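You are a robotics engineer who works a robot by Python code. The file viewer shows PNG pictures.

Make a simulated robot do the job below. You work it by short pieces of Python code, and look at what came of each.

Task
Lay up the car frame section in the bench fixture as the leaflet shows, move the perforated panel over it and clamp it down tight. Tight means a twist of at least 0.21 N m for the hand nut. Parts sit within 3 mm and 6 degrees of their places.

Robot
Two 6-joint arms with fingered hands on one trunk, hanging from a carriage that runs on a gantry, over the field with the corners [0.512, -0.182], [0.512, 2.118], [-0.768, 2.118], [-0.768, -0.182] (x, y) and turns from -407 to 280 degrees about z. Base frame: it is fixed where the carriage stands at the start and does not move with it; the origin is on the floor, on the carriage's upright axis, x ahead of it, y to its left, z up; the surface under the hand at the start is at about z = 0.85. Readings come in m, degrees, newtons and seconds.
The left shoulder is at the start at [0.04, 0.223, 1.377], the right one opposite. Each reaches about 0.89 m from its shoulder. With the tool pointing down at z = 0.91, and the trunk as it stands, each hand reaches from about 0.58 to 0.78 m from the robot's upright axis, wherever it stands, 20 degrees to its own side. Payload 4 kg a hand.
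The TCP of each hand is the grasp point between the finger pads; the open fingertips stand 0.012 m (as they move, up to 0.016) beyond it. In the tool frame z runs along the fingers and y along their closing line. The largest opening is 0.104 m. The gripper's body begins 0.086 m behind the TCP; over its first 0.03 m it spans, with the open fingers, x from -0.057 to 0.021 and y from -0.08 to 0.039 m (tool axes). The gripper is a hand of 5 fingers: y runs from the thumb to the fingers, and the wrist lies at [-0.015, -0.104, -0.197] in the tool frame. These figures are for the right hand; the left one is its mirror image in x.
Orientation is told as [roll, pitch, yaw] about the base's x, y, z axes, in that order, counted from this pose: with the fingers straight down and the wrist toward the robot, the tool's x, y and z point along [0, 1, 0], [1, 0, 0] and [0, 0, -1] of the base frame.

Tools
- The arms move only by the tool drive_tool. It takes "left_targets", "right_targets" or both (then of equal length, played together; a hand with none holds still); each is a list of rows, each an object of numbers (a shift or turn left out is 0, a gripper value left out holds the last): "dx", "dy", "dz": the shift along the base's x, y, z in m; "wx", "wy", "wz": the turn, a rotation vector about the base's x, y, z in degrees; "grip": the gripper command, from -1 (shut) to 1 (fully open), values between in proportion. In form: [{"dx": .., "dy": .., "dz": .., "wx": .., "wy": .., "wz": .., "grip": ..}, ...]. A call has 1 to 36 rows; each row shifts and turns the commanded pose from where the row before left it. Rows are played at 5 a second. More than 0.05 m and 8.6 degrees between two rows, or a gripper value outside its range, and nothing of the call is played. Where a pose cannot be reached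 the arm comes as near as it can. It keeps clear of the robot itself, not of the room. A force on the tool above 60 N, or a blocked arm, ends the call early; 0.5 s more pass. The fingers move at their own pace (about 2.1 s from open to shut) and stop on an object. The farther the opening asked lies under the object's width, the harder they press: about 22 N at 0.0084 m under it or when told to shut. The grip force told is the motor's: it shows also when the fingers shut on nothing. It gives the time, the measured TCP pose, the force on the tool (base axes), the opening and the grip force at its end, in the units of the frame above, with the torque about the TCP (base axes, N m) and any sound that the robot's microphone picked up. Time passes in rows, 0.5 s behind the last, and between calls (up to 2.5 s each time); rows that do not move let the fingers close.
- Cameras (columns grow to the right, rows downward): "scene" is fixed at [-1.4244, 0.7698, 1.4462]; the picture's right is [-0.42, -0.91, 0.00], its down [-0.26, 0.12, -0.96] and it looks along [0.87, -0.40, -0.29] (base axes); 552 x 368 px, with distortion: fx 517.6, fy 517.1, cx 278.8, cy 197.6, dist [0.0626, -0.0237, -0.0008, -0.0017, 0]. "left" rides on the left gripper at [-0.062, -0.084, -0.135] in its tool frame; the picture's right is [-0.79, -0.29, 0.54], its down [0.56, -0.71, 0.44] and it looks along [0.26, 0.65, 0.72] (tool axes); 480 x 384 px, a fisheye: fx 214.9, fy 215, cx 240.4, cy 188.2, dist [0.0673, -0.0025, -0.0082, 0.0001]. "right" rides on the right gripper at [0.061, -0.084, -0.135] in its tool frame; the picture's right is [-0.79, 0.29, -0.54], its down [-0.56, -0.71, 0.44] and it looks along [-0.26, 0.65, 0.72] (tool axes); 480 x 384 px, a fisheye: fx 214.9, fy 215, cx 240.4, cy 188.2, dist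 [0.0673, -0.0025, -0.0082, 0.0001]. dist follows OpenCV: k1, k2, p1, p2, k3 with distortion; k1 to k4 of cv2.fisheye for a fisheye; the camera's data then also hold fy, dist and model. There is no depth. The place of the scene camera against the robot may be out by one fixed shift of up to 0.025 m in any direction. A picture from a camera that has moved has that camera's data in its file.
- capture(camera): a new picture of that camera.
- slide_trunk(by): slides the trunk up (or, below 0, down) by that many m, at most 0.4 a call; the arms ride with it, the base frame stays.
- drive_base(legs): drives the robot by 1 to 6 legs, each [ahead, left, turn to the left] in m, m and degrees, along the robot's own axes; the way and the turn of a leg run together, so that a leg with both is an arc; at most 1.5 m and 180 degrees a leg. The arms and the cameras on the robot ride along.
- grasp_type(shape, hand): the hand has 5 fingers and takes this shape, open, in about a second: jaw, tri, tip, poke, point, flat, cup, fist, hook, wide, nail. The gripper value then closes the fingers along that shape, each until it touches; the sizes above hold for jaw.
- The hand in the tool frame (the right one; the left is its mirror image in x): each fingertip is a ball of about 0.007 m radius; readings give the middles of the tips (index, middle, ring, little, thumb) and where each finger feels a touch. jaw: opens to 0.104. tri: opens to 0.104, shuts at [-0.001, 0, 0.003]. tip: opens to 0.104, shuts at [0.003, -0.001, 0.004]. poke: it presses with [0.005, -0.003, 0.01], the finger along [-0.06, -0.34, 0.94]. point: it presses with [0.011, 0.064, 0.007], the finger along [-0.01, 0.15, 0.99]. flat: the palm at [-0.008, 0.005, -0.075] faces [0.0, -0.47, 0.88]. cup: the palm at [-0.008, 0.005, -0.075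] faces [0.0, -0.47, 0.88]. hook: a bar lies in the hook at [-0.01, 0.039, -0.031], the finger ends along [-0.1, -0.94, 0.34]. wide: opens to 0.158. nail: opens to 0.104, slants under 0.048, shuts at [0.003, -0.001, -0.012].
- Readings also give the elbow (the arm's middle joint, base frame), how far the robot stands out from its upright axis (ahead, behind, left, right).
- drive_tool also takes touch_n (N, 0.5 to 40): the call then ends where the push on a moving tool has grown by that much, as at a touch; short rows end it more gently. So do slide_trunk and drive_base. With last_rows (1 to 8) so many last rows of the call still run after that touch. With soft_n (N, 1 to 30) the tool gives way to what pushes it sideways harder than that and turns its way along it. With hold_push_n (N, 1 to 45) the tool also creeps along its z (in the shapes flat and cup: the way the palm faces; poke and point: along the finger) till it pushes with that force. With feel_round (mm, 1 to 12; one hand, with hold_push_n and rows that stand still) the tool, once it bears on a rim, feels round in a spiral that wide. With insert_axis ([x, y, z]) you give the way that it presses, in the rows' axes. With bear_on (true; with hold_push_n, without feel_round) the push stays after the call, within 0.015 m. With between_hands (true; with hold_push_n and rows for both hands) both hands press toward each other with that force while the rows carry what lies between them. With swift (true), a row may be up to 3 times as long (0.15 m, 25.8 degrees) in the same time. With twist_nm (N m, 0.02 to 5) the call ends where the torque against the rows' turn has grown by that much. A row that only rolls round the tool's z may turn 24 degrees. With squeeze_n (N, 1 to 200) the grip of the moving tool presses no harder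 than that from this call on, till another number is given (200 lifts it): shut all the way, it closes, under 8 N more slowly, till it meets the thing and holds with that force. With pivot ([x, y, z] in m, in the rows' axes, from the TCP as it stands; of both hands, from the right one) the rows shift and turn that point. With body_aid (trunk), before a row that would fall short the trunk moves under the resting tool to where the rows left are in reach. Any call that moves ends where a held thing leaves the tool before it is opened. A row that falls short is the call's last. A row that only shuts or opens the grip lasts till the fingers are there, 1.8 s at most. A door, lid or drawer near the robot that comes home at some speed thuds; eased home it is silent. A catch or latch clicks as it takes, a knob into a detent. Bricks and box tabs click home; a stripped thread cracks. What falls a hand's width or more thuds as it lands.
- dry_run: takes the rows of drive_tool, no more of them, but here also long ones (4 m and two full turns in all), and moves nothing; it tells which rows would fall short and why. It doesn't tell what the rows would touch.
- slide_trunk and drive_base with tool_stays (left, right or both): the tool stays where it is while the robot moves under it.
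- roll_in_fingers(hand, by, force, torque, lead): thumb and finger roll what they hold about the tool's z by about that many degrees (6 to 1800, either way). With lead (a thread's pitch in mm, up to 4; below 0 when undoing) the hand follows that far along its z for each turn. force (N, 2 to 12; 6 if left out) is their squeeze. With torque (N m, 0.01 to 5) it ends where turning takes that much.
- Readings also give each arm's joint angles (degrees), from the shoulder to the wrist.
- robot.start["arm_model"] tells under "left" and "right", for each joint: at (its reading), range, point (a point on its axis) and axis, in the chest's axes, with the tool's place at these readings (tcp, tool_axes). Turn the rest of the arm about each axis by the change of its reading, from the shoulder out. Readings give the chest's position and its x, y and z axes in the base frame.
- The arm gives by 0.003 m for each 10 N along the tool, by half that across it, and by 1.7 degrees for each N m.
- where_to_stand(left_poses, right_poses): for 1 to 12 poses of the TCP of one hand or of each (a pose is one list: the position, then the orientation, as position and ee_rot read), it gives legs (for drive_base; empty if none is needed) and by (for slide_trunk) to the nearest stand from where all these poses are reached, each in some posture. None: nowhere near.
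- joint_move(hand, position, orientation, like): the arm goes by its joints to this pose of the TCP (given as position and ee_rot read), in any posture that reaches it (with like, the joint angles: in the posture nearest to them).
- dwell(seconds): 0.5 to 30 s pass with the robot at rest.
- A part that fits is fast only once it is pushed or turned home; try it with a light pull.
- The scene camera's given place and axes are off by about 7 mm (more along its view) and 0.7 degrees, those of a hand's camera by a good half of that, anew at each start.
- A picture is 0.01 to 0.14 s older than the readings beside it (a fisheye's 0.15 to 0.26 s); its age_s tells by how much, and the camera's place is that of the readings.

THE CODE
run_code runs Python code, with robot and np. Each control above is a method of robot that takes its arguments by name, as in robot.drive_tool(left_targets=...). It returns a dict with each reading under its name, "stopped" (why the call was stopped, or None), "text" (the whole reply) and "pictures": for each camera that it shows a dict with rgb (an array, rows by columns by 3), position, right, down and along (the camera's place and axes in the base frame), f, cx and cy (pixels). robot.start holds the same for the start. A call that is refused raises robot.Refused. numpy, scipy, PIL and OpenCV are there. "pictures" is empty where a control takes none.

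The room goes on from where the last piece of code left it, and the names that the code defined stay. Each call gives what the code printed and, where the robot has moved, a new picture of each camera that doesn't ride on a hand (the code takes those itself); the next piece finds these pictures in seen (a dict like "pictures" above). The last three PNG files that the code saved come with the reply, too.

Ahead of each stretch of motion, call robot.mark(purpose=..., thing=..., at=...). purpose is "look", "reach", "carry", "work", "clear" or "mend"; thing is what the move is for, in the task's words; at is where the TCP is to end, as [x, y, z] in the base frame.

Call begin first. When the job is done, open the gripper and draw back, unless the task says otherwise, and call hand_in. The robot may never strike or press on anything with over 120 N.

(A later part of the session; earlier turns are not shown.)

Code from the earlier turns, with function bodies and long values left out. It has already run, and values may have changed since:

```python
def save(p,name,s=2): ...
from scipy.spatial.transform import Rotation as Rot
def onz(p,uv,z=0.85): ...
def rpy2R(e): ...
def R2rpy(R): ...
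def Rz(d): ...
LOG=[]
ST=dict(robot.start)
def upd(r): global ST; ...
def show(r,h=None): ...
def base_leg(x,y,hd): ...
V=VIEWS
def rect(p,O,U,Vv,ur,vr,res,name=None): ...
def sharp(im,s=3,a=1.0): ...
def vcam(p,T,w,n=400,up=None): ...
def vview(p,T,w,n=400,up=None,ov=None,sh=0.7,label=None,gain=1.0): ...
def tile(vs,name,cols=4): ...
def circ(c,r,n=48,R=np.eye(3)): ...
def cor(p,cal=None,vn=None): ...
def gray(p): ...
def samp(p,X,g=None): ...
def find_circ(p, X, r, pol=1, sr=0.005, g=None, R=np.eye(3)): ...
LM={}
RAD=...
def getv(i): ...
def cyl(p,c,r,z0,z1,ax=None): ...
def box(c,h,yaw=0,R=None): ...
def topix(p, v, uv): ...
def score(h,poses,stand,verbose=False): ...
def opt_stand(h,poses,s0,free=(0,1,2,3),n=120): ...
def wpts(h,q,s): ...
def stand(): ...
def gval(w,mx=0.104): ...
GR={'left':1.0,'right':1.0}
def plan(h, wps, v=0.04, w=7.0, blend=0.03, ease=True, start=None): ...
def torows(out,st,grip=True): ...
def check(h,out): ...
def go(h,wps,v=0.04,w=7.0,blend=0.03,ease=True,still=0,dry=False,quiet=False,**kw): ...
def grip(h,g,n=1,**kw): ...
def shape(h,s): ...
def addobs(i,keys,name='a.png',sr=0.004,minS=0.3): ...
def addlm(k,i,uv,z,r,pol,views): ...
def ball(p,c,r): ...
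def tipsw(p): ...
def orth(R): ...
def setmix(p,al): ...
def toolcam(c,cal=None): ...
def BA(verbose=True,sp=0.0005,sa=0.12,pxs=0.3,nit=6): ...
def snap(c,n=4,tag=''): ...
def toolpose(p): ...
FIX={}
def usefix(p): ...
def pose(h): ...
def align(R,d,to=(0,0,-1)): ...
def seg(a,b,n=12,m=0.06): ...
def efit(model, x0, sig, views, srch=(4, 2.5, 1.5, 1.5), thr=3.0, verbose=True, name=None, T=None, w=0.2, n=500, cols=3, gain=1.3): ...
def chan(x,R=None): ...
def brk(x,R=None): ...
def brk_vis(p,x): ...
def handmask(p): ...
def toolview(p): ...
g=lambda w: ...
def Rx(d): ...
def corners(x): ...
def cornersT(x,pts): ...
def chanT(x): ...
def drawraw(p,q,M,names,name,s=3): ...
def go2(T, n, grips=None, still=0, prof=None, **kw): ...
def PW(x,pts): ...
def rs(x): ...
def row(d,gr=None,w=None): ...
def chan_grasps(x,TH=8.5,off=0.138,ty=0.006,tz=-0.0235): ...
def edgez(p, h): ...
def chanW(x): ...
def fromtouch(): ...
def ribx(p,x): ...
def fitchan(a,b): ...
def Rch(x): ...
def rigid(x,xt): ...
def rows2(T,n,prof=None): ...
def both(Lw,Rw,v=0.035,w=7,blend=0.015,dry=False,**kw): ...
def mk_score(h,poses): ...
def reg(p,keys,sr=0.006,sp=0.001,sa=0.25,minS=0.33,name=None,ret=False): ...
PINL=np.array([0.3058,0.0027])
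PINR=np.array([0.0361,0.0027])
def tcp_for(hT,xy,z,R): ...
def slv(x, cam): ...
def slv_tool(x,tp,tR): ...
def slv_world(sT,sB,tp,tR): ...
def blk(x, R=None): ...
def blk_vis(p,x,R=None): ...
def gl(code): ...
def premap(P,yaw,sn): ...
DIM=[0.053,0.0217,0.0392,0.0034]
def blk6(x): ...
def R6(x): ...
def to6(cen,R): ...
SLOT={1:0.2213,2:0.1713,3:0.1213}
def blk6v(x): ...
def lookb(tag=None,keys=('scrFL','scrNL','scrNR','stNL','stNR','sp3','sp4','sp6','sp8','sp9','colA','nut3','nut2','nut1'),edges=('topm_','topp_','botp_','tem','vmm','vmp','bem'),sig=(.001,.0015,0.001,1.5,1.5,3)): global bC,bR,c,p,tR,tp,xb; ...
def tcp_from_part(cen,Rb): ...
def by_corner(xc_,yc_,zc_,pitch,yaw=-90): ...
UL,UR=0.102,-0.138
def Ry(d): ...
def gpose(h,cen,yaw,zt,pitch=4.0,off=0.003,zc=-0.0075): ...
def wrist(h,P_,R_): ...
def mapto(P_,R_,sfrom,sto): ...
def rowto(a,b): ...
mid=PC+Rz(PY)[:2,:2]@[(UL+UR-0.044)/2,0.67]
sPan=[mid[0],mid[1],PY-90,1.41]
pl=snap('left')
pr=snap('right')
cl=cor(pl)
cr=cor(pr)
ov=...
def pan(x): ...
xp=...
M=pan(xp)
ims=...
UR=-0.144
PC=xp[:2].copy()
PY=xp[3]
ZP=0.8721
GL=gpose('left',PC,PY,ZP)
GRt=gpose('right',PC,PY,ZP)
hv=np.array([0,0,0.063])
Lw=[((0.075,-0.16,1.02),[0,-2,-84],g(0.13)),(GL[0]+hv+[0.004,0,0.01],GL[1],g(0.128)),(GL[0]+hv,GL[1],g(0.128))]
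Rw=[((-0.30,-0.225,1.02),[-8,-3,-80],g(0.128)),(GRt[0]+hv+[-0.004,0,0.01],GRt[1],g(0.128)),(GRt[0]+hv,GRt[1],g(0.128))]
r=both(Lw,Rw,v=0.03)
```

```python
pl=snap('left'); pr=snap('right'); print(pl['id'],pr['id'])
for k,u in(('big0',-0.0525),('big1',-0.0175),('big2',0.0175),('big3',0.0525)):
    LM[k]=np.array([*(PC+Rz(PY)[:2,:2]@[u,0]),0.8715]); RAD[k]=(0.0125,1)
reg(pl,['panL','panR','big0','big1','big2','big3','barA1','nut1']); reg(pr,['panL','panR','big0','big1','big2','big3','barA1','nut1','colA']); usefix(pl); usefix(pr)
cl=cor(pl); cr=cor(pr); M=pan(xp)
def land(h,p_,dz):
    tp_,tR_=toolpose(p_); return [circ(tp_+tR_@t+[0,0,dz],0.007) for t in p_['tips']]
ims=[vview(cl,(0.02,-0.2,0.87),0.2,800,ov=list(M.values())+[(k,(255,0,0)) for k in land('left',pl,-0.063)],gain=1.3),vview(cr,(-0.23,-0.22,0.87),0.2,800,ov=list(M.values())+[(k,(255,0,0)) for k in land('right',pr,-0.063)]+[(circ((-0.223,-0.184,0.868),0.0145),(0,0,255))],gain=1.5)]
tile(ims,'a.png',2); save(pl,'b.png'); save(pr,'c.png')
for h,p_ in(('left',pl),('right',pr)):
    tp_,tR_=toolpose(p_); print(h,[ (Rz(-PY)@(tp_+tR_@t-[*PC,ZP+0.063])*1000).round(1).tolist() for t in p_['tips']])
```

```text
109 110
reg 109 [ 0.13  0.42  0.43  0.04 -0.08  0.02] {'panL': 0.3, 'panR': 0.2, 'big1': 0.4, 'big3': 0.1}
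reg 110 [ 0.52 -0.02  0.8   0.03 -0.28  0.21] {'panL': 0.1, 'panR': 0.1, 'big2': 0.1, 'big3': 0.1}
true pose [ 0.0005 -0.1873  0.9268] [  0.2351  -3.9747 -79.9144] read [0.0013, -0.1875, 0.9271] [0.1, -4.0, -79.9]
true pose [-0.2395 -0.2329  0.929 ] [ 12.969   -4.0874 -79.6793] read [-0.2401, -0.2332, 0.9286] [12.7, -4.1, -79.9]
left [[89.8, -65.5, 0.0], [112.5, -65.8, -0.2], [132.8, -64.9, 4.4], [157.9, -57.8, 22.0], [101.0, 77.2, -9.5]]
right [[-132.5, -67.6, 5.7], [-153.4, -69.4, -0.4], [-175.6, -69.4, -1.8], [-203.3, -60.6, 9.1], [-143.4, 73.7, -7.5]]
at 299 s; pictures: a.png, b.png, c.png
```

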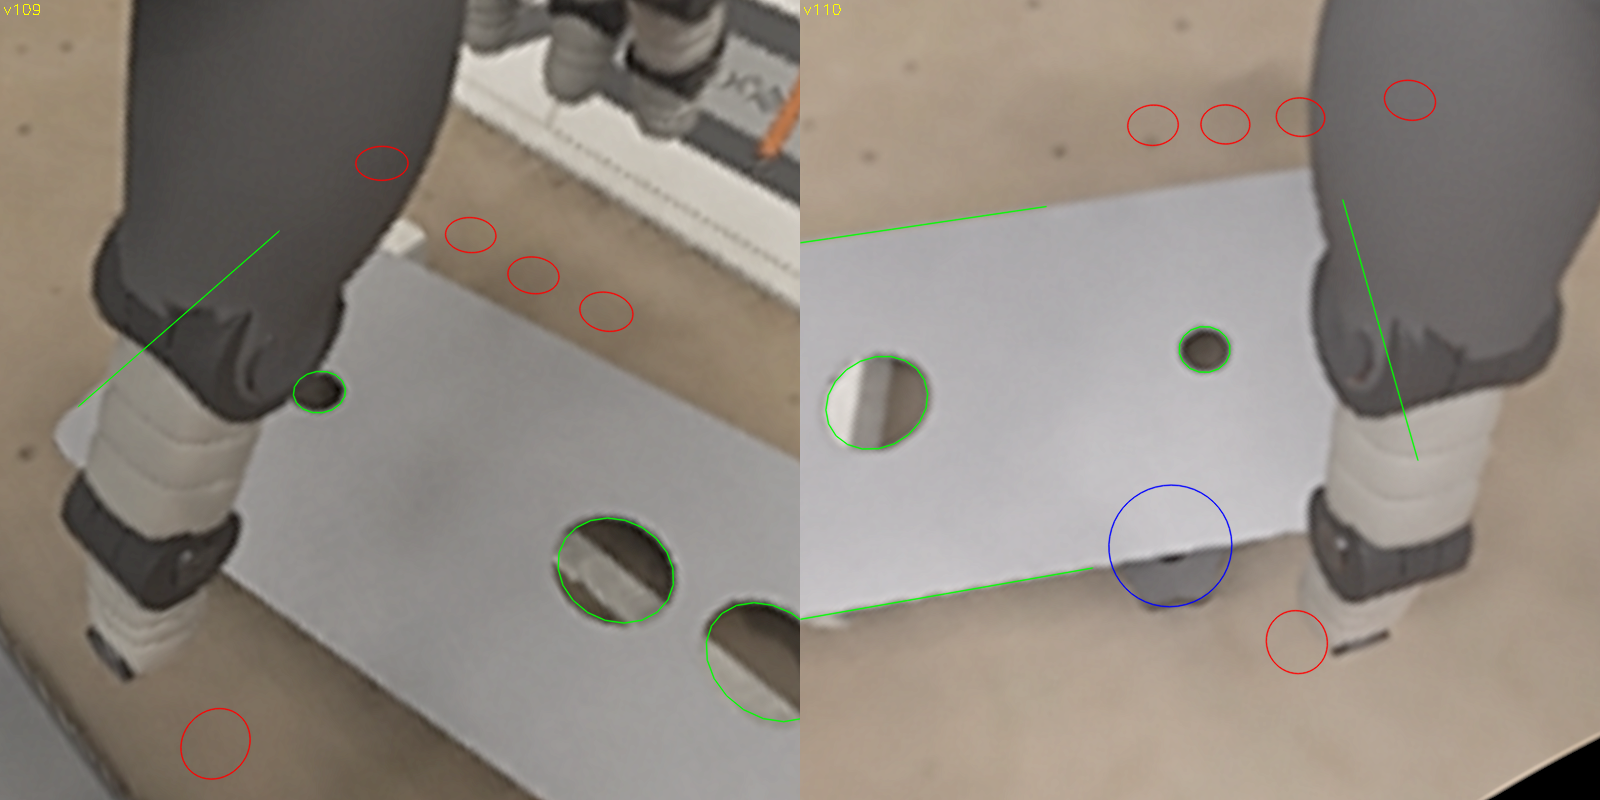

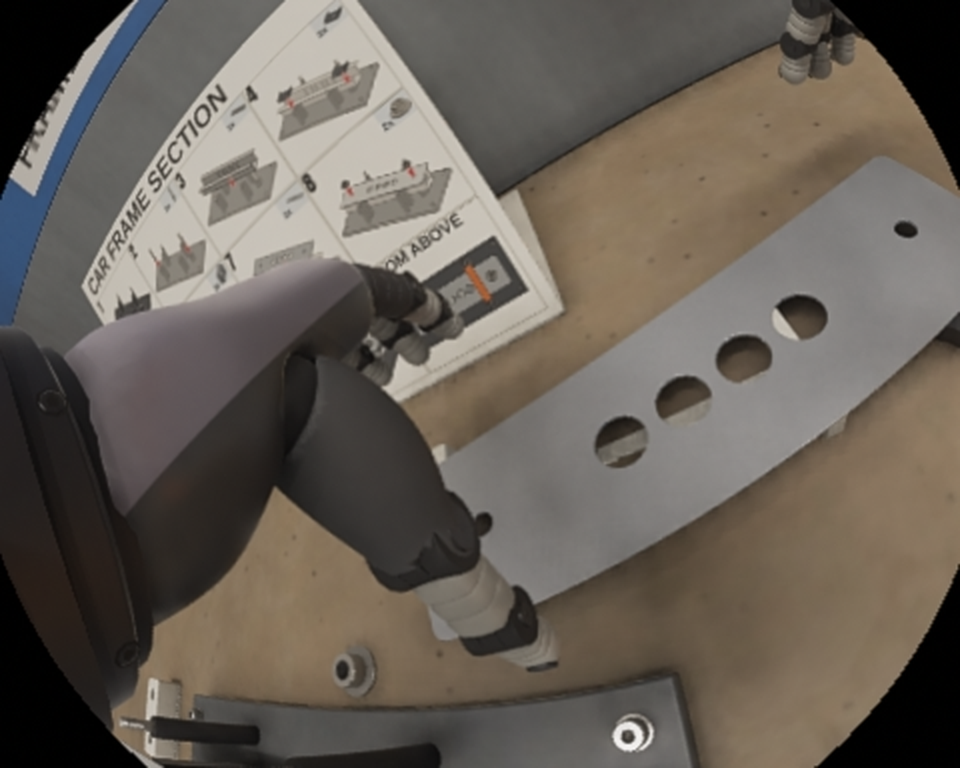

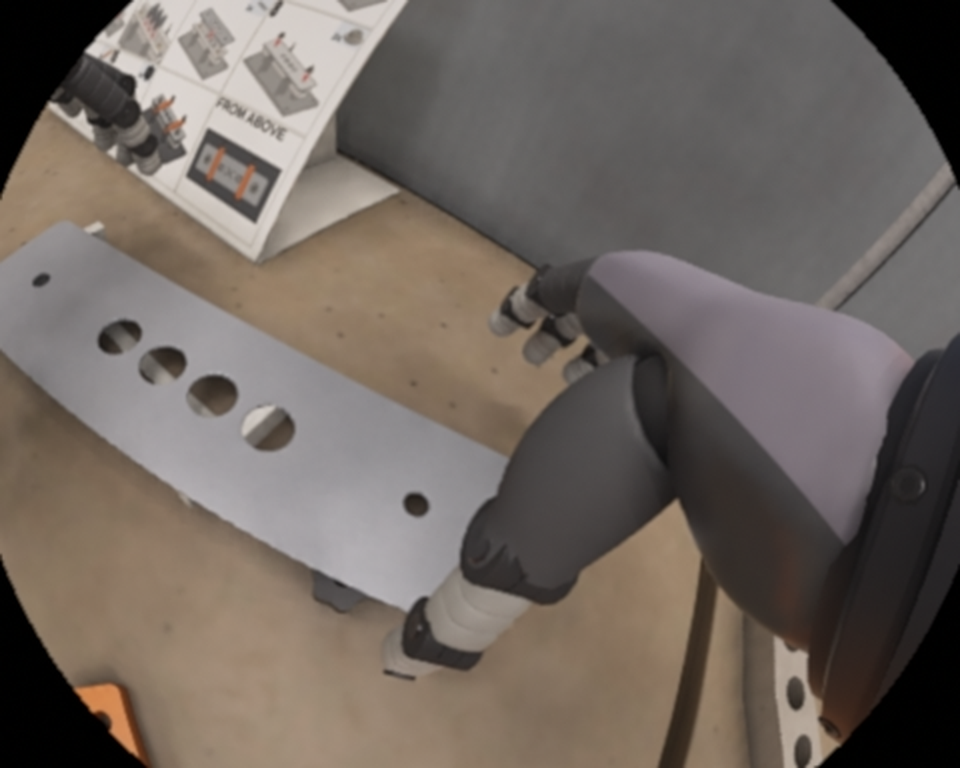

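```python
r=upd(robot.slide_trunk(by=-0.0615,touch_n=10)); show(r)
pl=snap('left'); pr=snap('right'); print(pl['id'],pr['id'])
reg(pl,['panL','panR','big0','big1','big2','big3','barA1','nut1']); reg(pr,['panL','panR','big0','big1','big2','big3','barA1','nut1','colA']); usefix(pl); usefix(pr)
for h,p_ in(('left',pl),('right',pr)):
    tp_,tR_=toolpose(p_); print(h,[ (Rz(-PY)@(tp_+tR_@t-[*PC,ZP])*1000).round(1).tolist() for t in p_['tips']])
save(pl,'b.png'); save(pr,'c.png')
```

```text
stopped: None; time_s: 303.1; robot x, y, heading: [-0.2521, 0.4479, -79.9]; chest position: [-0.2505, 0.4475, 1.4119]; left_position: [0.0008, -0.1877, 0.8649]; left_ee_rot: [0.2, -4.0, -79.9]; left_force: [0.3, 0.4, -1.2]; left_wrist_torque: [0.0, 0.0, 0.03]; left_finger_gap: 0.1291; left_grip_force: 0.0; left_joint angles: [34.1, -12.8, 0.0, 40.0, -22.3, -34.9, 16.8]; right_position: [-0.2399, -0.2327, 0.8672]; right_ee_rot: [12.7, -4.1, -79.9]; right_force: [0.4, -0.4, -0.5]; right_wrist_torque: [0.02, -0.01, -0.02]; right_finger_gap: 0.1286; right_grip_force: 0.1; right_joint angles: [34.1, -11.4, 0.0, 43.0, -2.1, -35.4, 8.1]
111 112
reg 111 [ 0.27  0.43  0.22 -0.02  0.13  0.05] {'big1': 0.4, 'big2': 0.5}
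reg 112 [ 0.32  0.28  0.32 -0.    0.01  0.07] {'panR': 0.1, 'big1': 0.3, 'big3': 0.2}
true pose [ 0.0005 -0.1876  0.8655] [  0.0237  -3.947  -79.9259] read [0.0008, -0.1877, 0.8649] [0.2, -4.0, -79.9]
true pose [-0.2392 -0.2324  0.8675] [ 12.67    -4.1263 -79.8383] read [-0.2399, -0.2327, 0.8672] [12.7, -4.1, -79.9]
left [[89.7, -65.7, 1.6], [112.4, -66.1, 1.4], [132.7, -65.2, 5.8], [157.8, -59.2, 25.0], [101.0, 77.0, -7.8]]
right [[-132.3, -67.2, 7.2], [-153.3, -69.0, 1.2], [-175.4, -68.9, -0.1], [-203.1, -60.0, 11.0], [-142.8, 74.1, -6.1]]
at 303 s; pictures: scene, b.png, c.png
```

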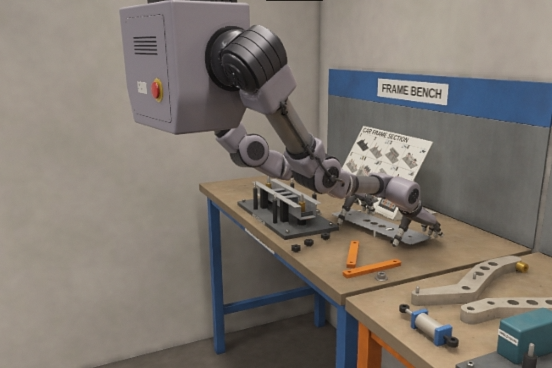

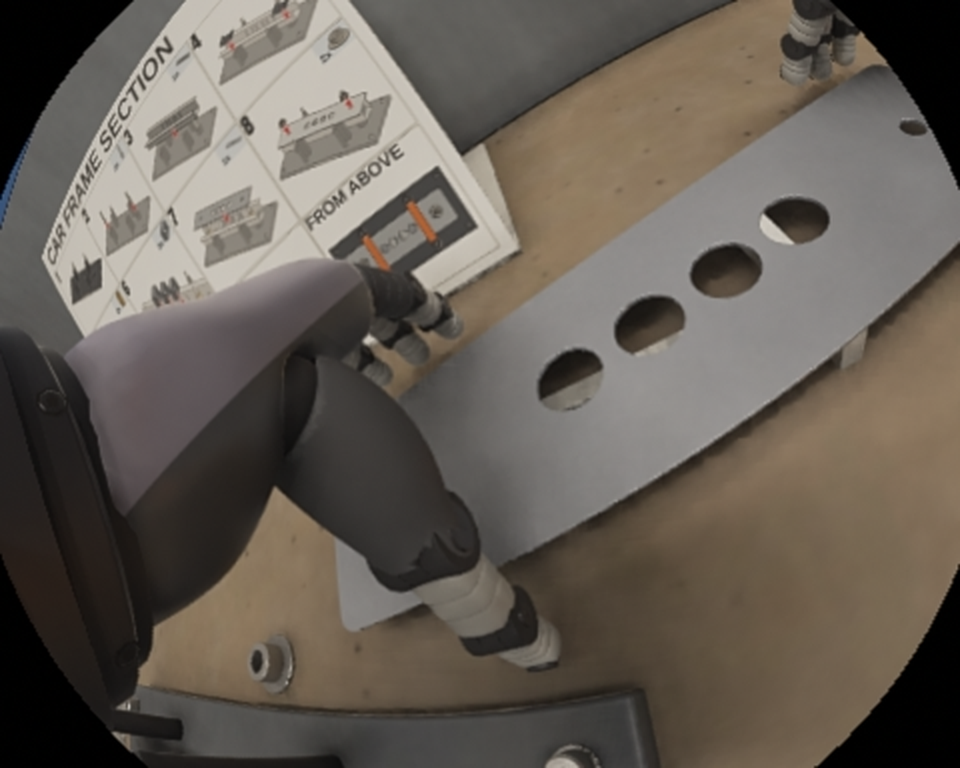

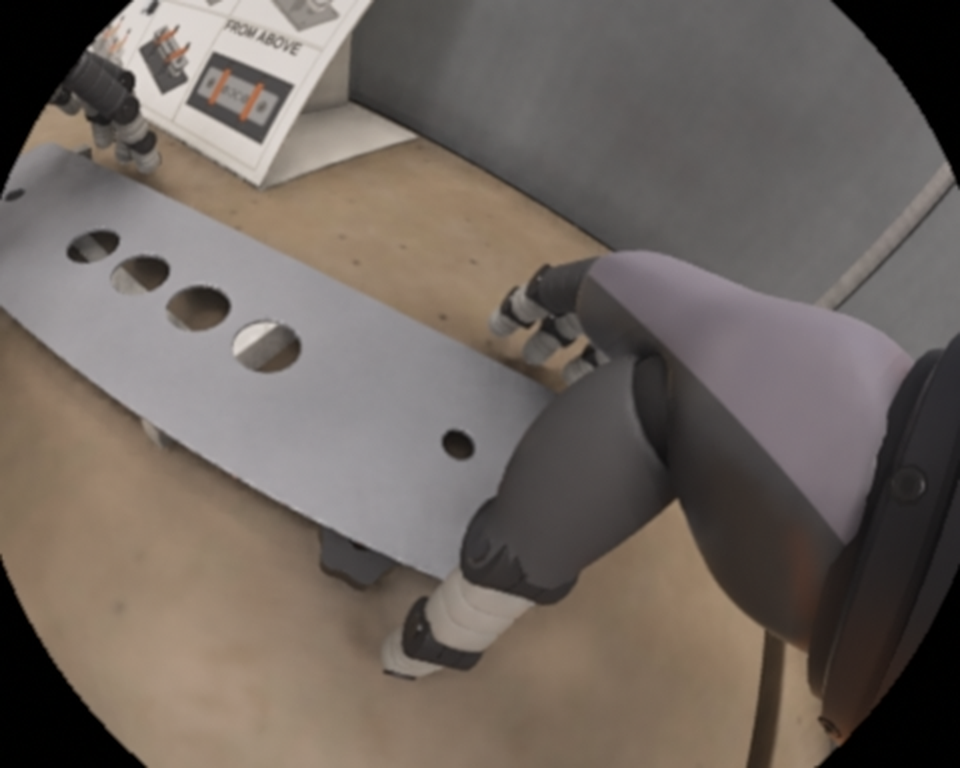

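```python
r=upd(robot.drive_tool(left_targets=[dict(dz=-0.001,dy=-0.001),dict(grip=g(0.07)),dict(dx=0),dict(dx=0)],right_targets=[dict(dz=-0.003,dx=0.002),dict(grip=g(0.07)),dict(dx=0),dict(dx=0)],squeeze_n=200)); GR['left']=GR['right']=g(0.07); show(r)
def rep(r):
    for h in('left','right'):
        P_=np.array(r[h+'_position']); R_=rpy2R(r[h+'_ee_rot'])
        print(h,'F',r.get(h+'_mean force',r[h+'_force']),'tips',[[round(1000*k) for k in t] for t in r[h+'_fingertips']],'touch',[None if t is None else [round(1000*k,1) for k in t] for t in r.get(h+'_touch',[])])
        print('    touch z world',[None if t is None else round(float((P_+R_@t)[2]),4) for t in r.get(h+'_touch',[])],'tip z',[round(float((P_+R_@t)[2]),4) for t in r[h+'_fingertips']])
rep(r)
```

```text
stopped: None; time_s: 304.9; robot x, y, heading: [-0.2521, 0.4479, -79.9]; chest position: [-0.2505, 0.4473, 1.4119]; left_position: [0.0005, -0.1889, 0.8645]; left_ee_rot: [0.0, -3.6, -80.0]; left_force: [0.3, 0.4, 1.0]; left_wrist_torque: [0.26, 0.09, 0.09]; left_finger_gap: 0.0954; left_grip_force: 21.9; left_joint angles: [34.6, -12.8, 0.0, 39.0, -22.5, -34.8, 17.2]; right_position: [-0.2382, -0.2328, 0.8644]; right_ee_rot: [12.8, -4.0, -79.9]; right_force: [-0.9, -0.2, 1.4]; right_wrist_torque: [0.06, -0.09, 0.02]; right_finger_gap: 0.0974; right_grip_force: 21.1; right_joint angles: [34.5, -11.5, 0.0, 41.7, -2.1, -34.7, 8.3]
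  + left_mean force [-0.05, 0.35, 0.61]
  + left_touch [[-0.0108, 0.0486, -0.0038], [0.0098, 0.0482, -0.0026], [0.0309, 0.0482, -0.0033], None, [-0.0005, -0.0512, -0.0101]]
  + right_mean force [-0.6, 0.15, 1.44]
  + right_touch [[0.0094, 0.049, -0.0036], [-0.009, 0.0486, -0.0049], [-0.0286, 0.0494, -0.0099], None, [0.0002, -0.0503, -0.0105]]
  + left joints allow a turn about the tool's z of [40.0, -40.0]
  + right joints allow a turn about the tool's z of [50.0, -30.0]
left F [-0.05, 0.35, 0.61] tips [[-10, 52, 3], [10, 49, 4], [31, 52, 0], [52, 42, -13], [1, -59, 2]] touch [[-10.8, 48.6, -3.8], [9.8, 48.2, -2.6], [30.9, 48.2, -3.3], None, [-0.5, -51.2, -10.1]]
    touch z world [0.8713, 0.8701, 0.8708, None, 0.8714] tip z [0.8648, 0.8631, 0.8679, 0.8804, 0.8588]
right F [-0.6, 0.15, 1.44] tips [[10, 54, 4], [-10, 48, 5], [-30, 49, 0], [-53, 46, -14], [0, -58, 2]] touch [[9.4, 49.0, -3.6], [-9.0, 48.6, -4.9], [-28.6, 49.4, -9.9], None, [0.2, -50.3, -10.5]]
    touch z world [0.8734, 0.8706, 0.8712, None, 0.8711] tip z [0.8668, 0.8611, 0.8611, 0.8695, 0.8581]
at 305 s; pictures: scene
```

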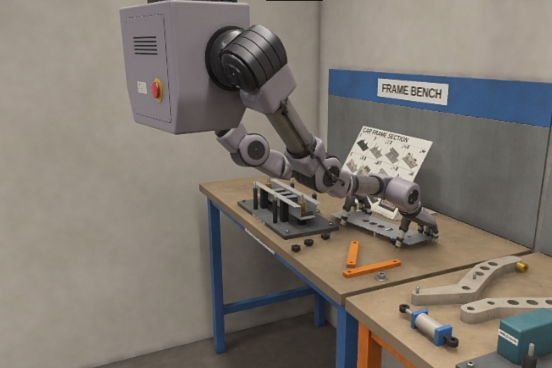

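```python
robot.mark(purpose="carry", thing="perforated panel", at=[0.273,0.003,0.95])
r=upd(robot.slide_trunk(by=0.010,touch_n=25)); show(r); rep(r)
pl=snap('left'); pr=snap('right'); print(pl['id'],pr['id']); save(pl,'b.png'); save(pr,'c.png')
```

```text
stopped: None; time_s: 306.2; robot x, y, heading: [-0.2521, 0.4479, -79.9]; chest position: [-0.2501, 0.4462, 1.4228]; left_position: [0.0008, -0.1889, 0.8738]; left_ee_rot: [0.0, -3.6, -80.1]; left_force: [-0.6, 0.9, -0.8]; left_wrist_torque: [0.25, 0.06, 0.0]; left_finger_gap: 0.0943; left_grip_force: 22.2; left_joint angles: [34.7, -12.7, 0.0, 38.8, -22.2, -34.7, 17.0]; right_position: [-0.2367, -0.2328, 0.8742]; right_ee_rot: [13.0, -4.0, -80.0]; right_force: [-1.3, 0.3, 1.5]; right_wrist_torque: [0.08, -0.07, -0.03]; right_finger_gap: 0.0941; right_grip_force: 21.7; right_joint angles: [34.5, -11.5, 0.0, 41.8, -2.1, -34.8, 8.4]
  + left_touch [[-0.0104, 0.0483, -0.0041], [0.0093, 0.0471, -0.0037], [0.0312, 0.0473, -0.003], None, [-0.0002, -0.0523, 0.0007]]
  + right_touch [[0.0101, 0.0471, -0.0032], [-0.0093, 0.0471, -0.0074], [-0.0295, 0.0474, -0.0114], None, [-0.0006, -0.0536, -0.0005]]
left F [-0.6, 0.9, -0.8] tips [[-11, 51, 5], [10, 48, 4], [30, 51, 1], [52, 42, -13], [0, -58, 2]] touch [[-10.4, 48.3, -4.1], [9.3, 47.1, -3.7], [31.2, 47.3, -3.0], None, [-0.2, -52.3, 0.7]]
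    touch z world [0.8809, 0.8805, 0.8798, None, 0.8698] tip z [0.8723, 0.8724, 0.8764, 0.8898, 0.8683]
right F [-1.3, 0.3, 1.5] tips [[10, 51, 4], [-10, 45, 4], [-30, 46, 0], [-53, 46, -14], [-2, -59, 2]] touch [[10.1, 47.1, -3.2], [-9.3, 47.1, -7.4], [-29.5, 47.4, -11.4], None, [-0.6, -53.6, -0.5]]
    touch z world [0.8829, 0.8826, 0.882, None, 0.8708] tip z [0.8761, 0.8714, 0.8706, 0.8792, 0.8677]
113 114
at 306 s; pictures: scene, b.png, c.png
```

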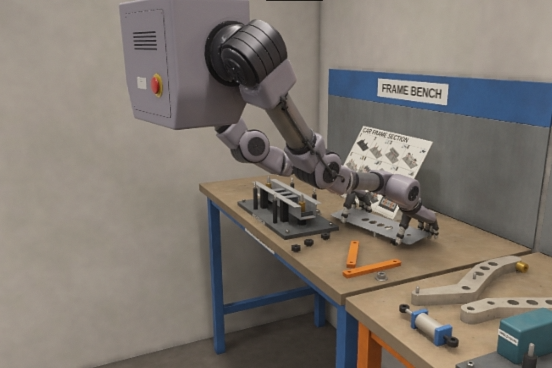

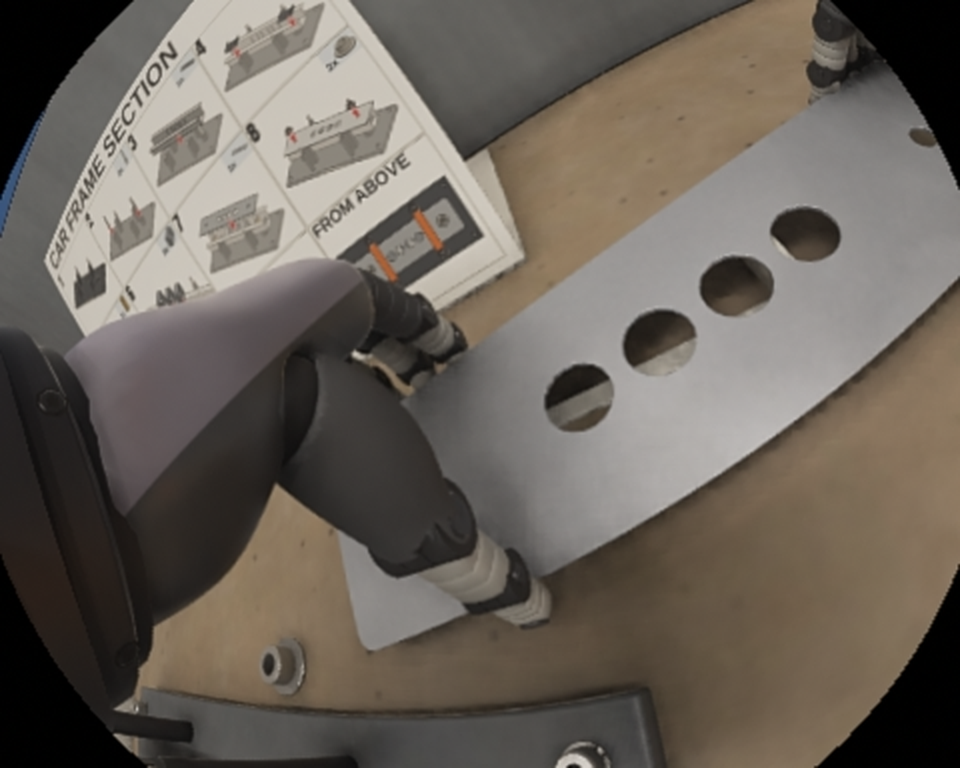

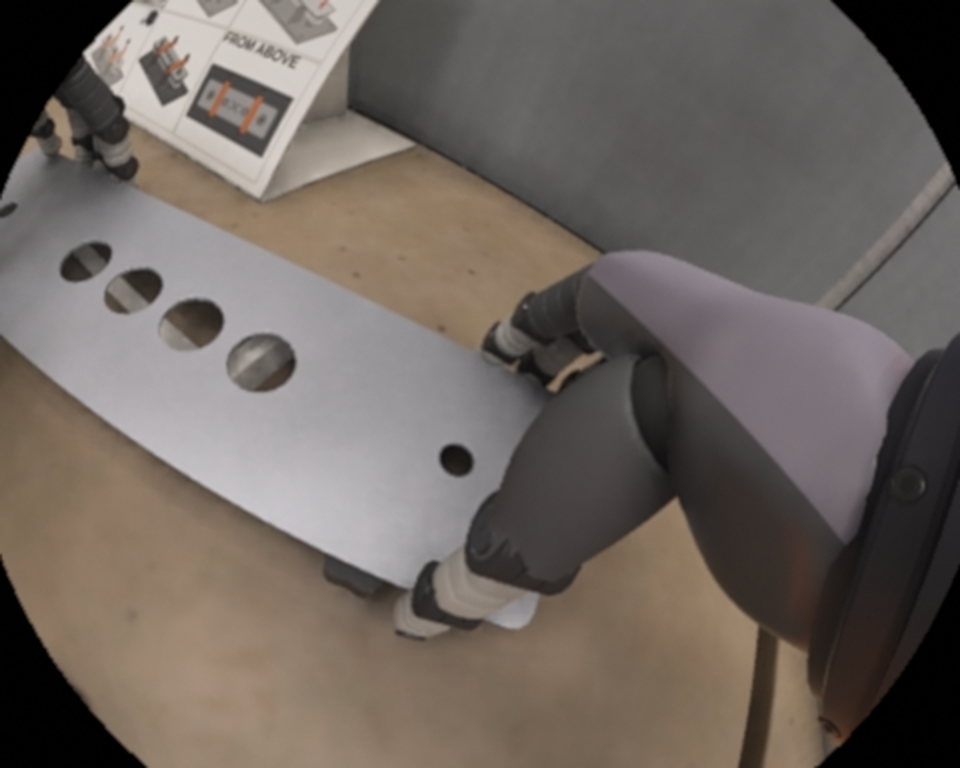

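```python
robot.mark(purpose="mend", thing="perforated panel", at=[0.0,-0.172,0.865])
r=upd(robot.slide_trunk(by=-0.0105,touch_n=25)); rep(r)
r=upd(robot.drive_tool(left_targets=[dict(grip=g(0.142))],right_targets=[dict(grip=g(0.142))])); GR['left']=GR['right']=g(0.142); show(r); rep(r)
pl=snap('left'); pr=snap('right'); print(pl['id'],pr['id']); save(pl,'b.png'); save(pr,'c.png')
```

```text
left F [0.4, 4.2, 10.5] tips [[-10, 50, 4], [11, 47, 4], [30, 51, 0], [52, 42, -13], [0, -61, 1]] touch [[-10.1, 45.6, -4.2], [10.1, 46.4, -3.8], [30.2, 45.7, -4.6], None, [0.1, -53.9, -3.6]]
    touch z world [0.8749, 0.8745, 0.8753, None, 0.8691] tip z [0.867, 0.8668, 0.8711, 0.8839, 0.8642]
right F [-0.2, 3.7, 10.7] tips [[10, 51, 4], [-10, 43, 4], [-30, 46, 0], [-53, 46, -14], [0, -60, 1]] touch [[10.5, 47.0, -5.5], [-8.1, 46.1, -8.7], [-28.7, 46.9, -14.0], None, [1.3, -53.0, -7.5]]
    touch z world [0.878, 0.877, 0.8776, None, 0.8717] tip z [0.8689, 0.8642, 0.8639, 0.8721, 0.8624]
stopped: None; time_s: 311.3; robot x, y, heading: [-0.2521, 0.4479, -79.9]; chest position: [-0.2504, 0.4477, 1.4121]; left_position: [0.002, -0.1898, 0.8702]; left_ee_rot: [-0.2, -1.6, -80.1]; left_force: [0.2, 0.0, -0.3]; left_wrist_torque: [0.0, 0.01, 0.01]; left_finger_gap: 0.1429; left_grip_force: 0.1; left_joint angles: [36.0, -12.7, 0.0, 39.0, -20.5, -38.0, 15.5]; right_position: [-0.237, -0.233, 0.8696]; right_ee_rot: [13.2, -3.1, -80.1]; right_force: [0.0, -0.4, -0.4]; right_wrist_torque: [0.01, 0.0, 0.01]; right_finger_gap: 0.1409; right_grip_force: 0.0; right_joint angles: [34.9, -11.5, 0.0, 42.8, -2.0, -37.0, 8.7]
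  + left_mean force [-0.04, -0.03, 0.12]
  + right_mean force [0.09, -0.08, 0.02]
  + left joints allow a turn about the tool's z of [50.0, -40.0]
  + right joints allow a turn about the tool's z of [50.0, -40.0]
left F [-0.04, -0.03, 0.12] tips [[-14, 78, -10], [10, 78, -9], [33, 78, -13], [58, 69, -30], [1, -79, -11]] touch []
    touch z world [] tip z [0.8829, 0.881, 0.8852, 0.9014, 0.8786]
right F [0.09, -0.08, 0.02] tips [[13, 77, -9], [-10, 78, -9], [-33, 78, -13], [-59, 71, -31], [0, -79, -10]] touch []
    touch z world [] tip z [0.8852, 0.8802, 0.8789, 0.8904, 0.875]
115 116
at 311 s; pictures: scene, b.png, c.png
```

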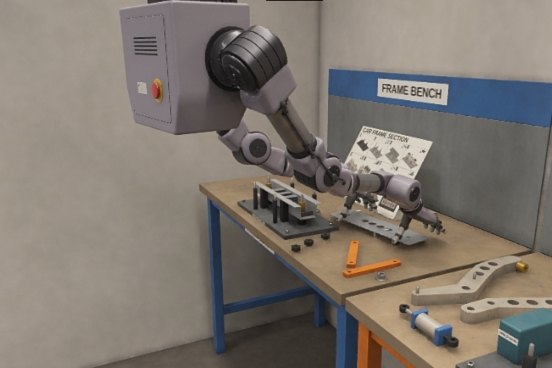

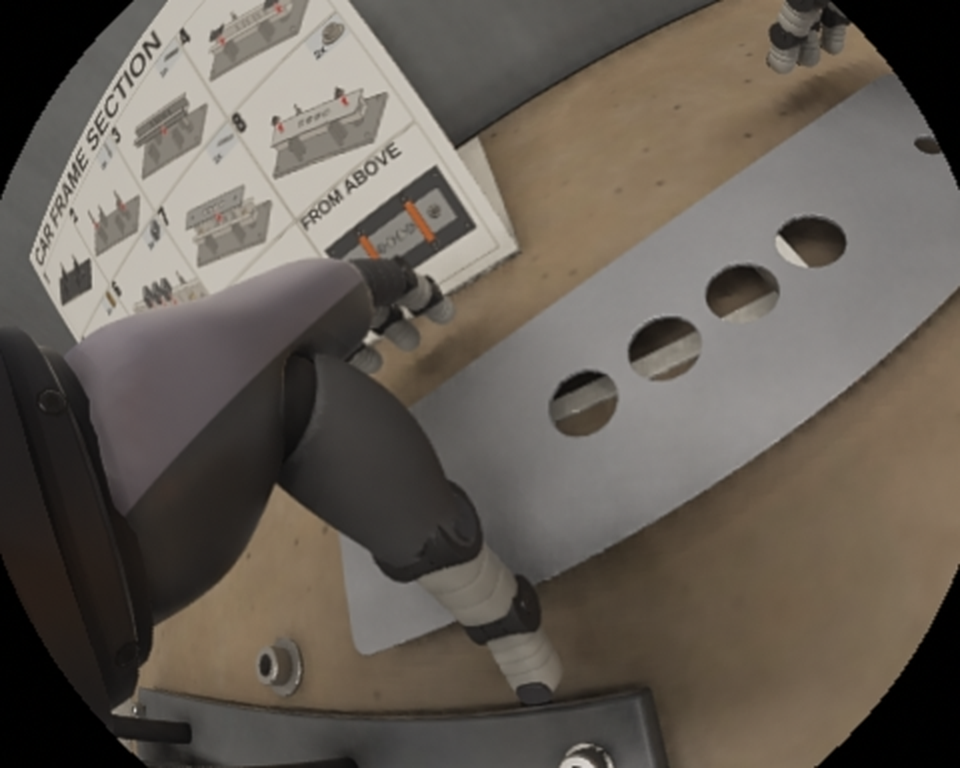

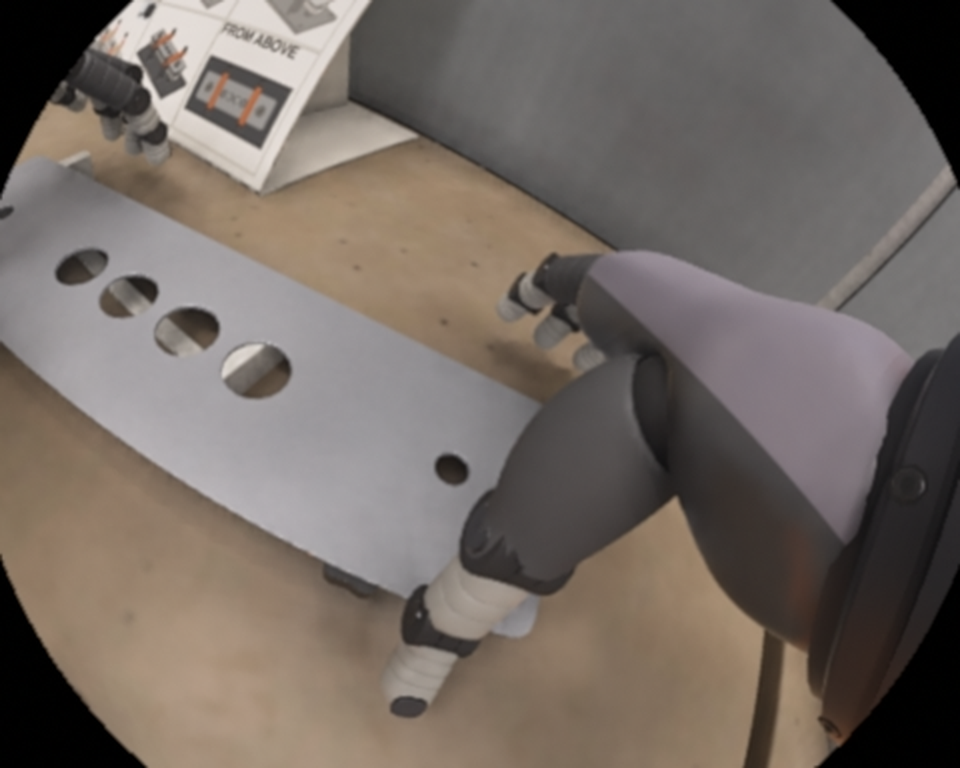

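```python
def newspeck(k,i,uv,views,r=0.0015):
    c_=cor(V[i]); X=onz(c_,np.array(uv)/2-0.25,0.8503); Xs=[]
    for j in views:
        Xc,s=find_circ(cor(V[j]),X,r,1,sr=0.004); Xs.append((Xc,s))
    good=[x for x,s in Xs if s>0.3]; LM[k]=np.mean(good,0) if good else X; RAD[k]=(r,1); print(k,LM[k],[(np.round((x-LM[k])[:2]*1000,1).tolist(),round(s,2)) for x,s in Xs])
print(RAD['sp1'])
newspeck('sq1',112,(357,262),[110,112,108]); newspeck('sq2',112,(443,316),[110,112,108]); newspeck('sq3',112,(344,236),[110,112]); newspeck('sq4',112,(474,258),[110,112]); newspeck('sq5',112,(119,607),[110,112])
for k in ('panL','panR','big0','big1','big2','big3'): LM.pop(k,None) if k.startswith('big') else None
KP=['colA','scrFR','sp8','sp9','sp6','sq1','sq2','sq3','sq4','sq5','barA1','nut1']
reg(pl,KP,sa=0.15); reg(pr,KP,sa=0.15); usefix(pl); usefix(pr); cl=cor(pl); cr=cor(pr)
xp=efit(pan,[PC[0]-0.001,PC[1]+0.008,0.872,PY,0,0],[.003,.004,.0005,1,0.2,0.1],[(cl,['Nc','Fc','b0','b1','b2','b3']),(cr,['Nc','Fc','hR','b1','b2','b3'])],srch=(5,3,1.5,1.2),name='a.png',w=0.36,n=800)
for h,p_ in(('left',pl),('right',pr)):
    tp_,tR_=toolpose(p_); print(h,[ (Rz(-xp[3])@(tp_+tR_@t-[*xp[:2],ZP])*1000).round(1).tolist() for t in p_['tips']])
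```

```text
(0.0018, 1)
sq1 [-0.1268 -0.3112  0.8503] [([0.4, 0.4], 0.28), ([0.5, 0.7], 0.3), ([-0.6, 0.8], 0.18)]
sq2 [-0.1862 -0.3122  0.8503] [([0.1, -0.1], 0.31), ([-0.1, 0.1], 0.32), ([0.1, -0.8], 0.19)]
sq3 [-0.1056 -0.3246  0.8503] [([0.4, 1.0], 0.22), ([0.2, 2.0], 0.24)]
sq4 [-0.172  -0.3796  0.8503] [([-0.7, 4.0], 0.23), ([-1.1, 4.0], 0.2)]
sq5 [-0.173  -0.1177  0.8503] [([-0.1, -0.2], 0.33), ([0.1, 0.2], 0.35)]
reg 115 [-0.1   0.48  0.01 -0.01 -0.14  0.03] {'colA': 0.2, 'sp8': 0.1, 'sp6': 0.2, 'sq1': 0.2, 'sq2': 0.3}
reg 116 [-0.14  0.08 -0.04 -0.    0.    0.01] {'sq5': 0.0}
true pose [ 0.0005 -0.1892  0.8703] [  0.0091  -1.6273 -80.0511] read [0.002, -0.1898, 0.8702] [-0.2, -1.6, -80.1]
true pose [-0.2372 -0.2336  0.8708] [ 13.0968  -3.0515 -80.0795] read [-0.237, -0.233, 0.8696] [13.2, -3.1, -80.1]
fit [-0.0993 -0.2023  0.8719  9.9113 -0.6198  0.0418] n 230 med px 0.19
left [[87.1, -81.5, 10.9], [110.3, -81.9, 9.1], [133.3, -82.2, 13.3], [158.8, -72.6, 29.7], [101.4, 74.9, 6.5]]
right [[-130.5, -83.0, 14.2], [-152.9, -84.7, 9.3], [-176.2, -85.1, 8.0], [-205.5, -77.4, 19.5], [-143.1, 72.1, 4.1]]
at 311 s; pictures: a.png
```

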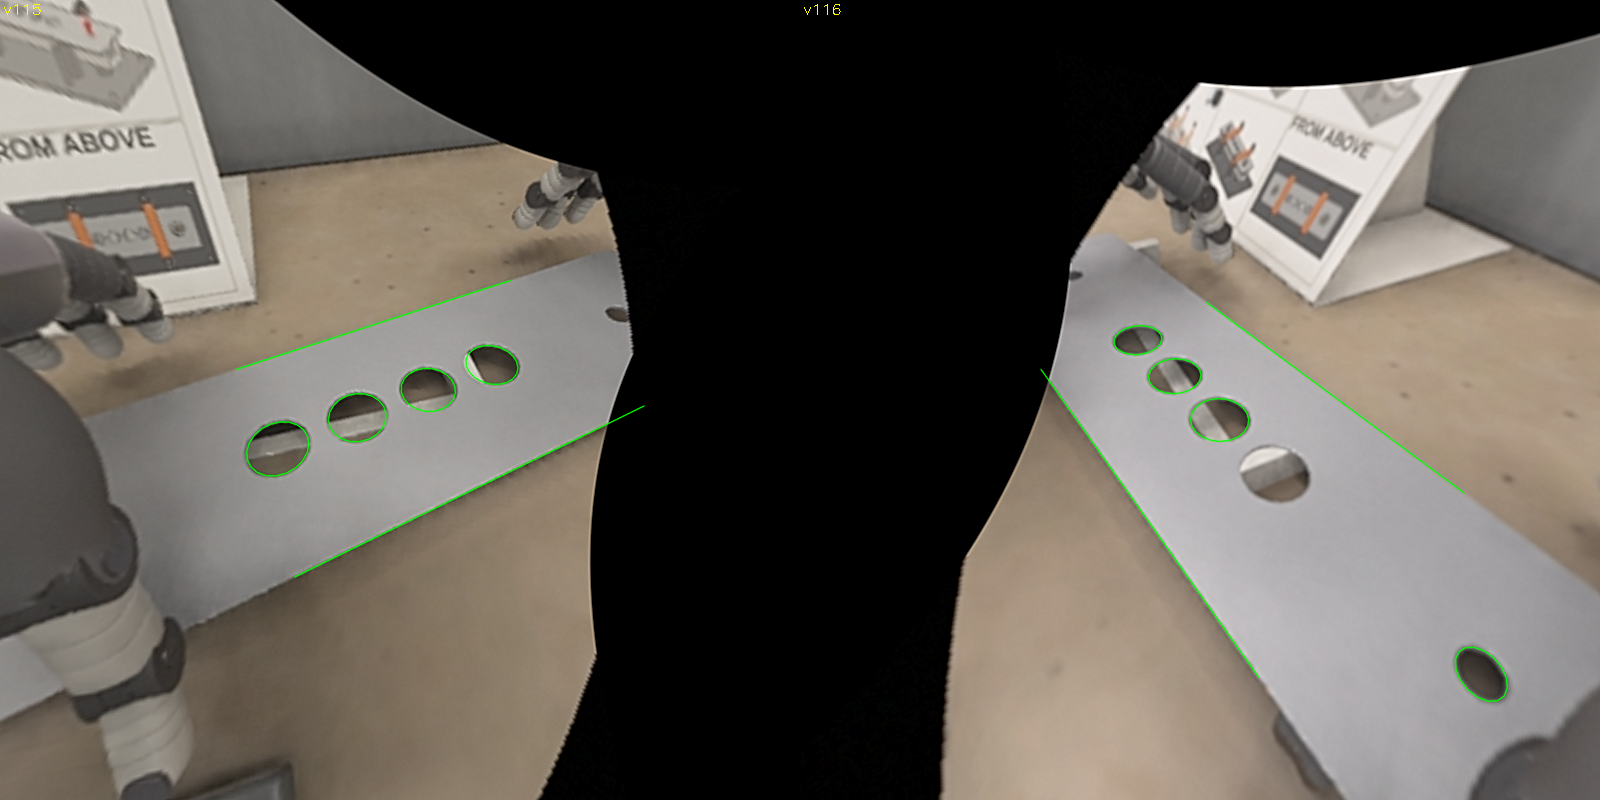

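```python
PC=xp[:2].copy(); PY=xp[3]; UR=-0.142
GL=gpose('left',PC,PY,ZP,pitch=1.0,off=0.0135,zc=-0.0100); GRt=gpose('right',PC,PY,ZP,pitch=1.0,off=0.0135,zc=-0.0103); print(GL[0],GRt[0])
# the command still lies about half-way between the earlier and the present reading; aim from the mean
for h,(P0,E0) in (('left',((0.0005,-0.1889,0.8645),(0,-3.7,-80))),('right',((-0.2382,-0.2328,0.8644),(12.8,-4.0,-79.9)))):
    P1,R1=pose(h); FIX[h]=(np.array(ST[h+'_position']),(P1+np.array(P0))/2,rpy2R((np.array(R2rpy(R1))+np.array(E0))/2))
r=both([(*GL,None)],[(*GRt,None)],v=0.008,w=2)
pl=snap('left'); pr=snap('right'); reg(pl,KP,sa=0.15); reg(pr,KP,sa=0.15); usefix(pl); usefix(pr); cl=cor(pl); cr=cor(pr)
for h,p_ in(('left',pl),('right',pr)):
    tp_,tR_=toolpose(p_); print(h,'panel centre line in tool',(tR_.T@(np.array([*PC,ZP])+Rz(PY)@[UL if h=='left' else UR,0,0]-tp_)*1000).round(1),[ (Rz(-xp[3])@(tp_+tR_@t-[*xp[:2],ZP])*1000).round(1).tolist() for t in p_['tips']])
```

```text
[-0.0011 -0.1716  0.8619] [-0.2392 -0.2132  0.8618]
check: rows 4 margin 10 err 0.0000 maxx 0.00 elbow z 1.14 wrist 37 [ 32. -13.   0.  44. -20. -40.  14.]
check: rows 4 margin 11 err 0.0000 maxx -0.30 elbow z 1.14 wrist 37 [ 32. -12.   0.  47.  -3. -40.   9.]
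stopped: None; time_s: 313.2; robot x, y, heading: [-0.2521, 0.4478, -79.9]; chest position: [-0.2503, 0.4454, 1.4127]; left_position: [-0.0007, -0.1783, 0.8642]; left_ee_rot: [-0.1, -2.7, -80.0]; left_force: [0.5, -10.7, 1.9]; left_wrist_torque: [0.12, 0.02, 0.07]; left_finger_gap: 0.1414; left_grip_force: 0.0; left_joint angles: [31.8, -13.1, 0.0, 44.2, -21.0, -38.2, 15.0]; right_position: [-0.2379, -0.2136, 0.859]; right_ee_rot: [13.0, -1.9, -80.1]; right_force: [0.1, -0.5, -0.1]; right_wrist_torque: [0.02, 0.0, 0.02]; right_finger_gap: 0.141; right_grip_force: 0.1; right_joint angles: [30.6, -12.1, 0.0, 47.9, -2.7, -39.2, 8.5]
  + left_touch [None, None, None, None, [0.0012, -0.0814, -0.0064]]
  + left joints allow a turn about the tool's z of [50.0, -50.0]
  + right joints allow a turn about the tool's z of [50.0, -40.0]
reg 117 [ 0.14  0.79 -0.03  0.    0.    0.09] {'colA': 0.1, 'scrFR': 0.1, 'sp8': 0.2, 'sq1': 0.3, 'sq2': 0.2}
reg 118 [-0.05 -0.47 -0.04 -0.    0.   -0.01] {'sq5': 0.0}
true pose [-0.0008 -0.1772  0.8636] [ -0.0832  -2.6265 -79.8155] read [-0.0007, -0.1783, 0.8642] [-0.1, -2.7, -80.0]
true pose [-0.2387 -0.2138  0.8589] [ 13.0153  -1.8068 -80.1294] read [-0.2379, -0.2136, 0.859] [13.0, -1.9, -80.1]
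left panel centre line in tool [ 0.6  8.2 -8.1] [[88.2, -69.3, 5.6], [111.4, -69.6, 3.8], [134.4, -69.7, 8.0], [159.9, -59.8, 24.1], [100.7, 84.1, -3.7]]
right panel centre line in tool [  0.2  13.1 -13.1] [[-128.6, -63.7, 0.6], [-151.0, -65.2, -4.3], [-174.3, -65.5, -5.5], [-203.7, -58.0, 6.2], [-141.0, 91.7, -6.0]]
at 313 s; pictures: scene
```

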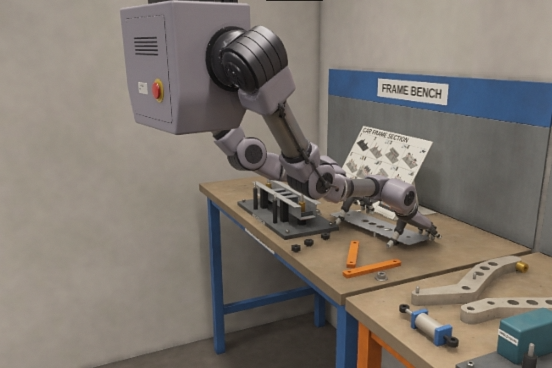

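```python
wv=(Rz(PY)@np.array([0.9,0,0])); rw=dict(dz=0.003,wx=float(wv[0]),wy=float(wv[1]),grip=g(0.131))
r=upd(robot.drive_tool(left_targets=[rw,dict(dx=0),dict(dx=0)],right_targets=[dict(rw),dict(dx=0),dict(dx=0)])); GR['left']=GR['right']=g(0.131); show(r); rep(r)
pl=snap('left'); pr=snap('right'); reg(pl,KP,sa=0.15); reg(pr,KP,sa=0.15); usefix(pl); usefix(pr); cl=cor(pl); cr=cor(pr)
for h,p_ in(('left',pl),('right',pr)):
    tp_,tR_=toolpose(p_); print(h,'panel centre line in tool',(tR_.T@(np.array([*PC,ZP])+Rz(PY)@[UL if h=='left' else UR,0,0]-tp_)*1000).round(1),[ (Rz(-xp[3])@(tp_+tR_@t-[*xp[:2],ZP])*1000).round(1).tolist() for t in p_['tips']])
```

```text
stopped: None; time_s: 315.1; robot x, y, heading: [-0.2521, 0.4479, -79.9]; chest position: [-0.2499, 0.447, 1.4117]; left_position: [-0.0011, -0.1733, 0.8673]; left_ee_rot: [-0.2, -0.4, -80.0]; left_force: [-0.7, -1.0, 8.9]; left_wrist_torque: [0.72, 0.11, 0.1]; left_finger_gap: 0.1317; left_grip_force: 0.0; left_joint angles: [32.3, -13.1, 0.0, 45.2, -19.5, -41.7, 13.5]; right_position: [-0.2386, -0.2113, 0.8605]; right_ee_rot: [12.9, -0.8, -80.0]; right_force: [0.5, -0.6, 0.0]; right_wrist_torque: [0.0, -0.03, -0.02]; right_finger_gap: 0.1326; right_grip_force: 0.0; right_joint angles: [31.4, -12.1, 0.0, 47.5, -3.0, -40.6, 9.0]
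  + left_mean force [-1.08, -1.02, 9.44]
  + left_touch [None, None, None, None, [-0.0014, -0.0796, 0.0007]]
  + right_mean force [0.17, -0.51, 0.42]
  + left joints allow a turn about the tool's z of [50.0, -50.0]
  + right joints allow a turn about the tool's z of [50.0, -40.0]
left F [-1.08, -1.02, 9.44] tips [[-12, 68, -5], [10, 70, -3], [32, 69, -6], [57, 63, -24], [0, -73, -4]] touch [None, None, None, None, [-1.4, -79.6, 0.7]]
    touch z world [None, None, None, None, 0.866] tip z [0.8729, 0.871, 0.8734, 0.892, 0.8704]
right F [0.17, -0.51, 0.42] tips [[11, 72, -6], [-10, 73, -4], [-32, 71, -8], [-57, 67, -27], [0, -74, -5]] touch []
    touch z world [] tip z [0.8704, 0.863, 0.8623, 0.8752, 0.8646]
reg 119 [-0.3   0.61  0.49 -0.02 -0.01  0.  ] {'colA': 0.2, 'scrFR': 0.0, 'sp8': 0.1, 'sq2': 0.1}
reg 120 [ 0.34  0.78  0.15  0.01 -0.01  0.  ] {'sq5': 0.0}
true pose [-0.0014 -0.1727  0.8672] [ -0.0921  -0.389  -79.9866] read [-0.0011, -0.1733, 0.8673] [-0.2, -0.4, -80.0]
true pose [-0.2385 -0.2114  0.8602] [ 12.8989  -0.7291 -80.0335] read [-0.2386, -0.2113, 0.8605] [12.9, -0.8, -80.0]
left panel centre line in tool [ 0.5 12.4 -4.9] [[89.4, -55.7, 0.6], [111.7, -57.7, -1.3], [133.6, -56.9, 1.2], [158.9, -50.5, 19.9], [101.4, 85.0, -1.8]]
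right panel centre line in tool [ -0.6  15.2 -12.1] [[-129.0, -56.6, -2.1], [-149.4, -57.6, -9.4], [-171.2, -56.3, -10.1], [-200.6, -52.3, 2.7], [-140.2, 89.3, -7.7]]
at 315 s; pictures: scene
```

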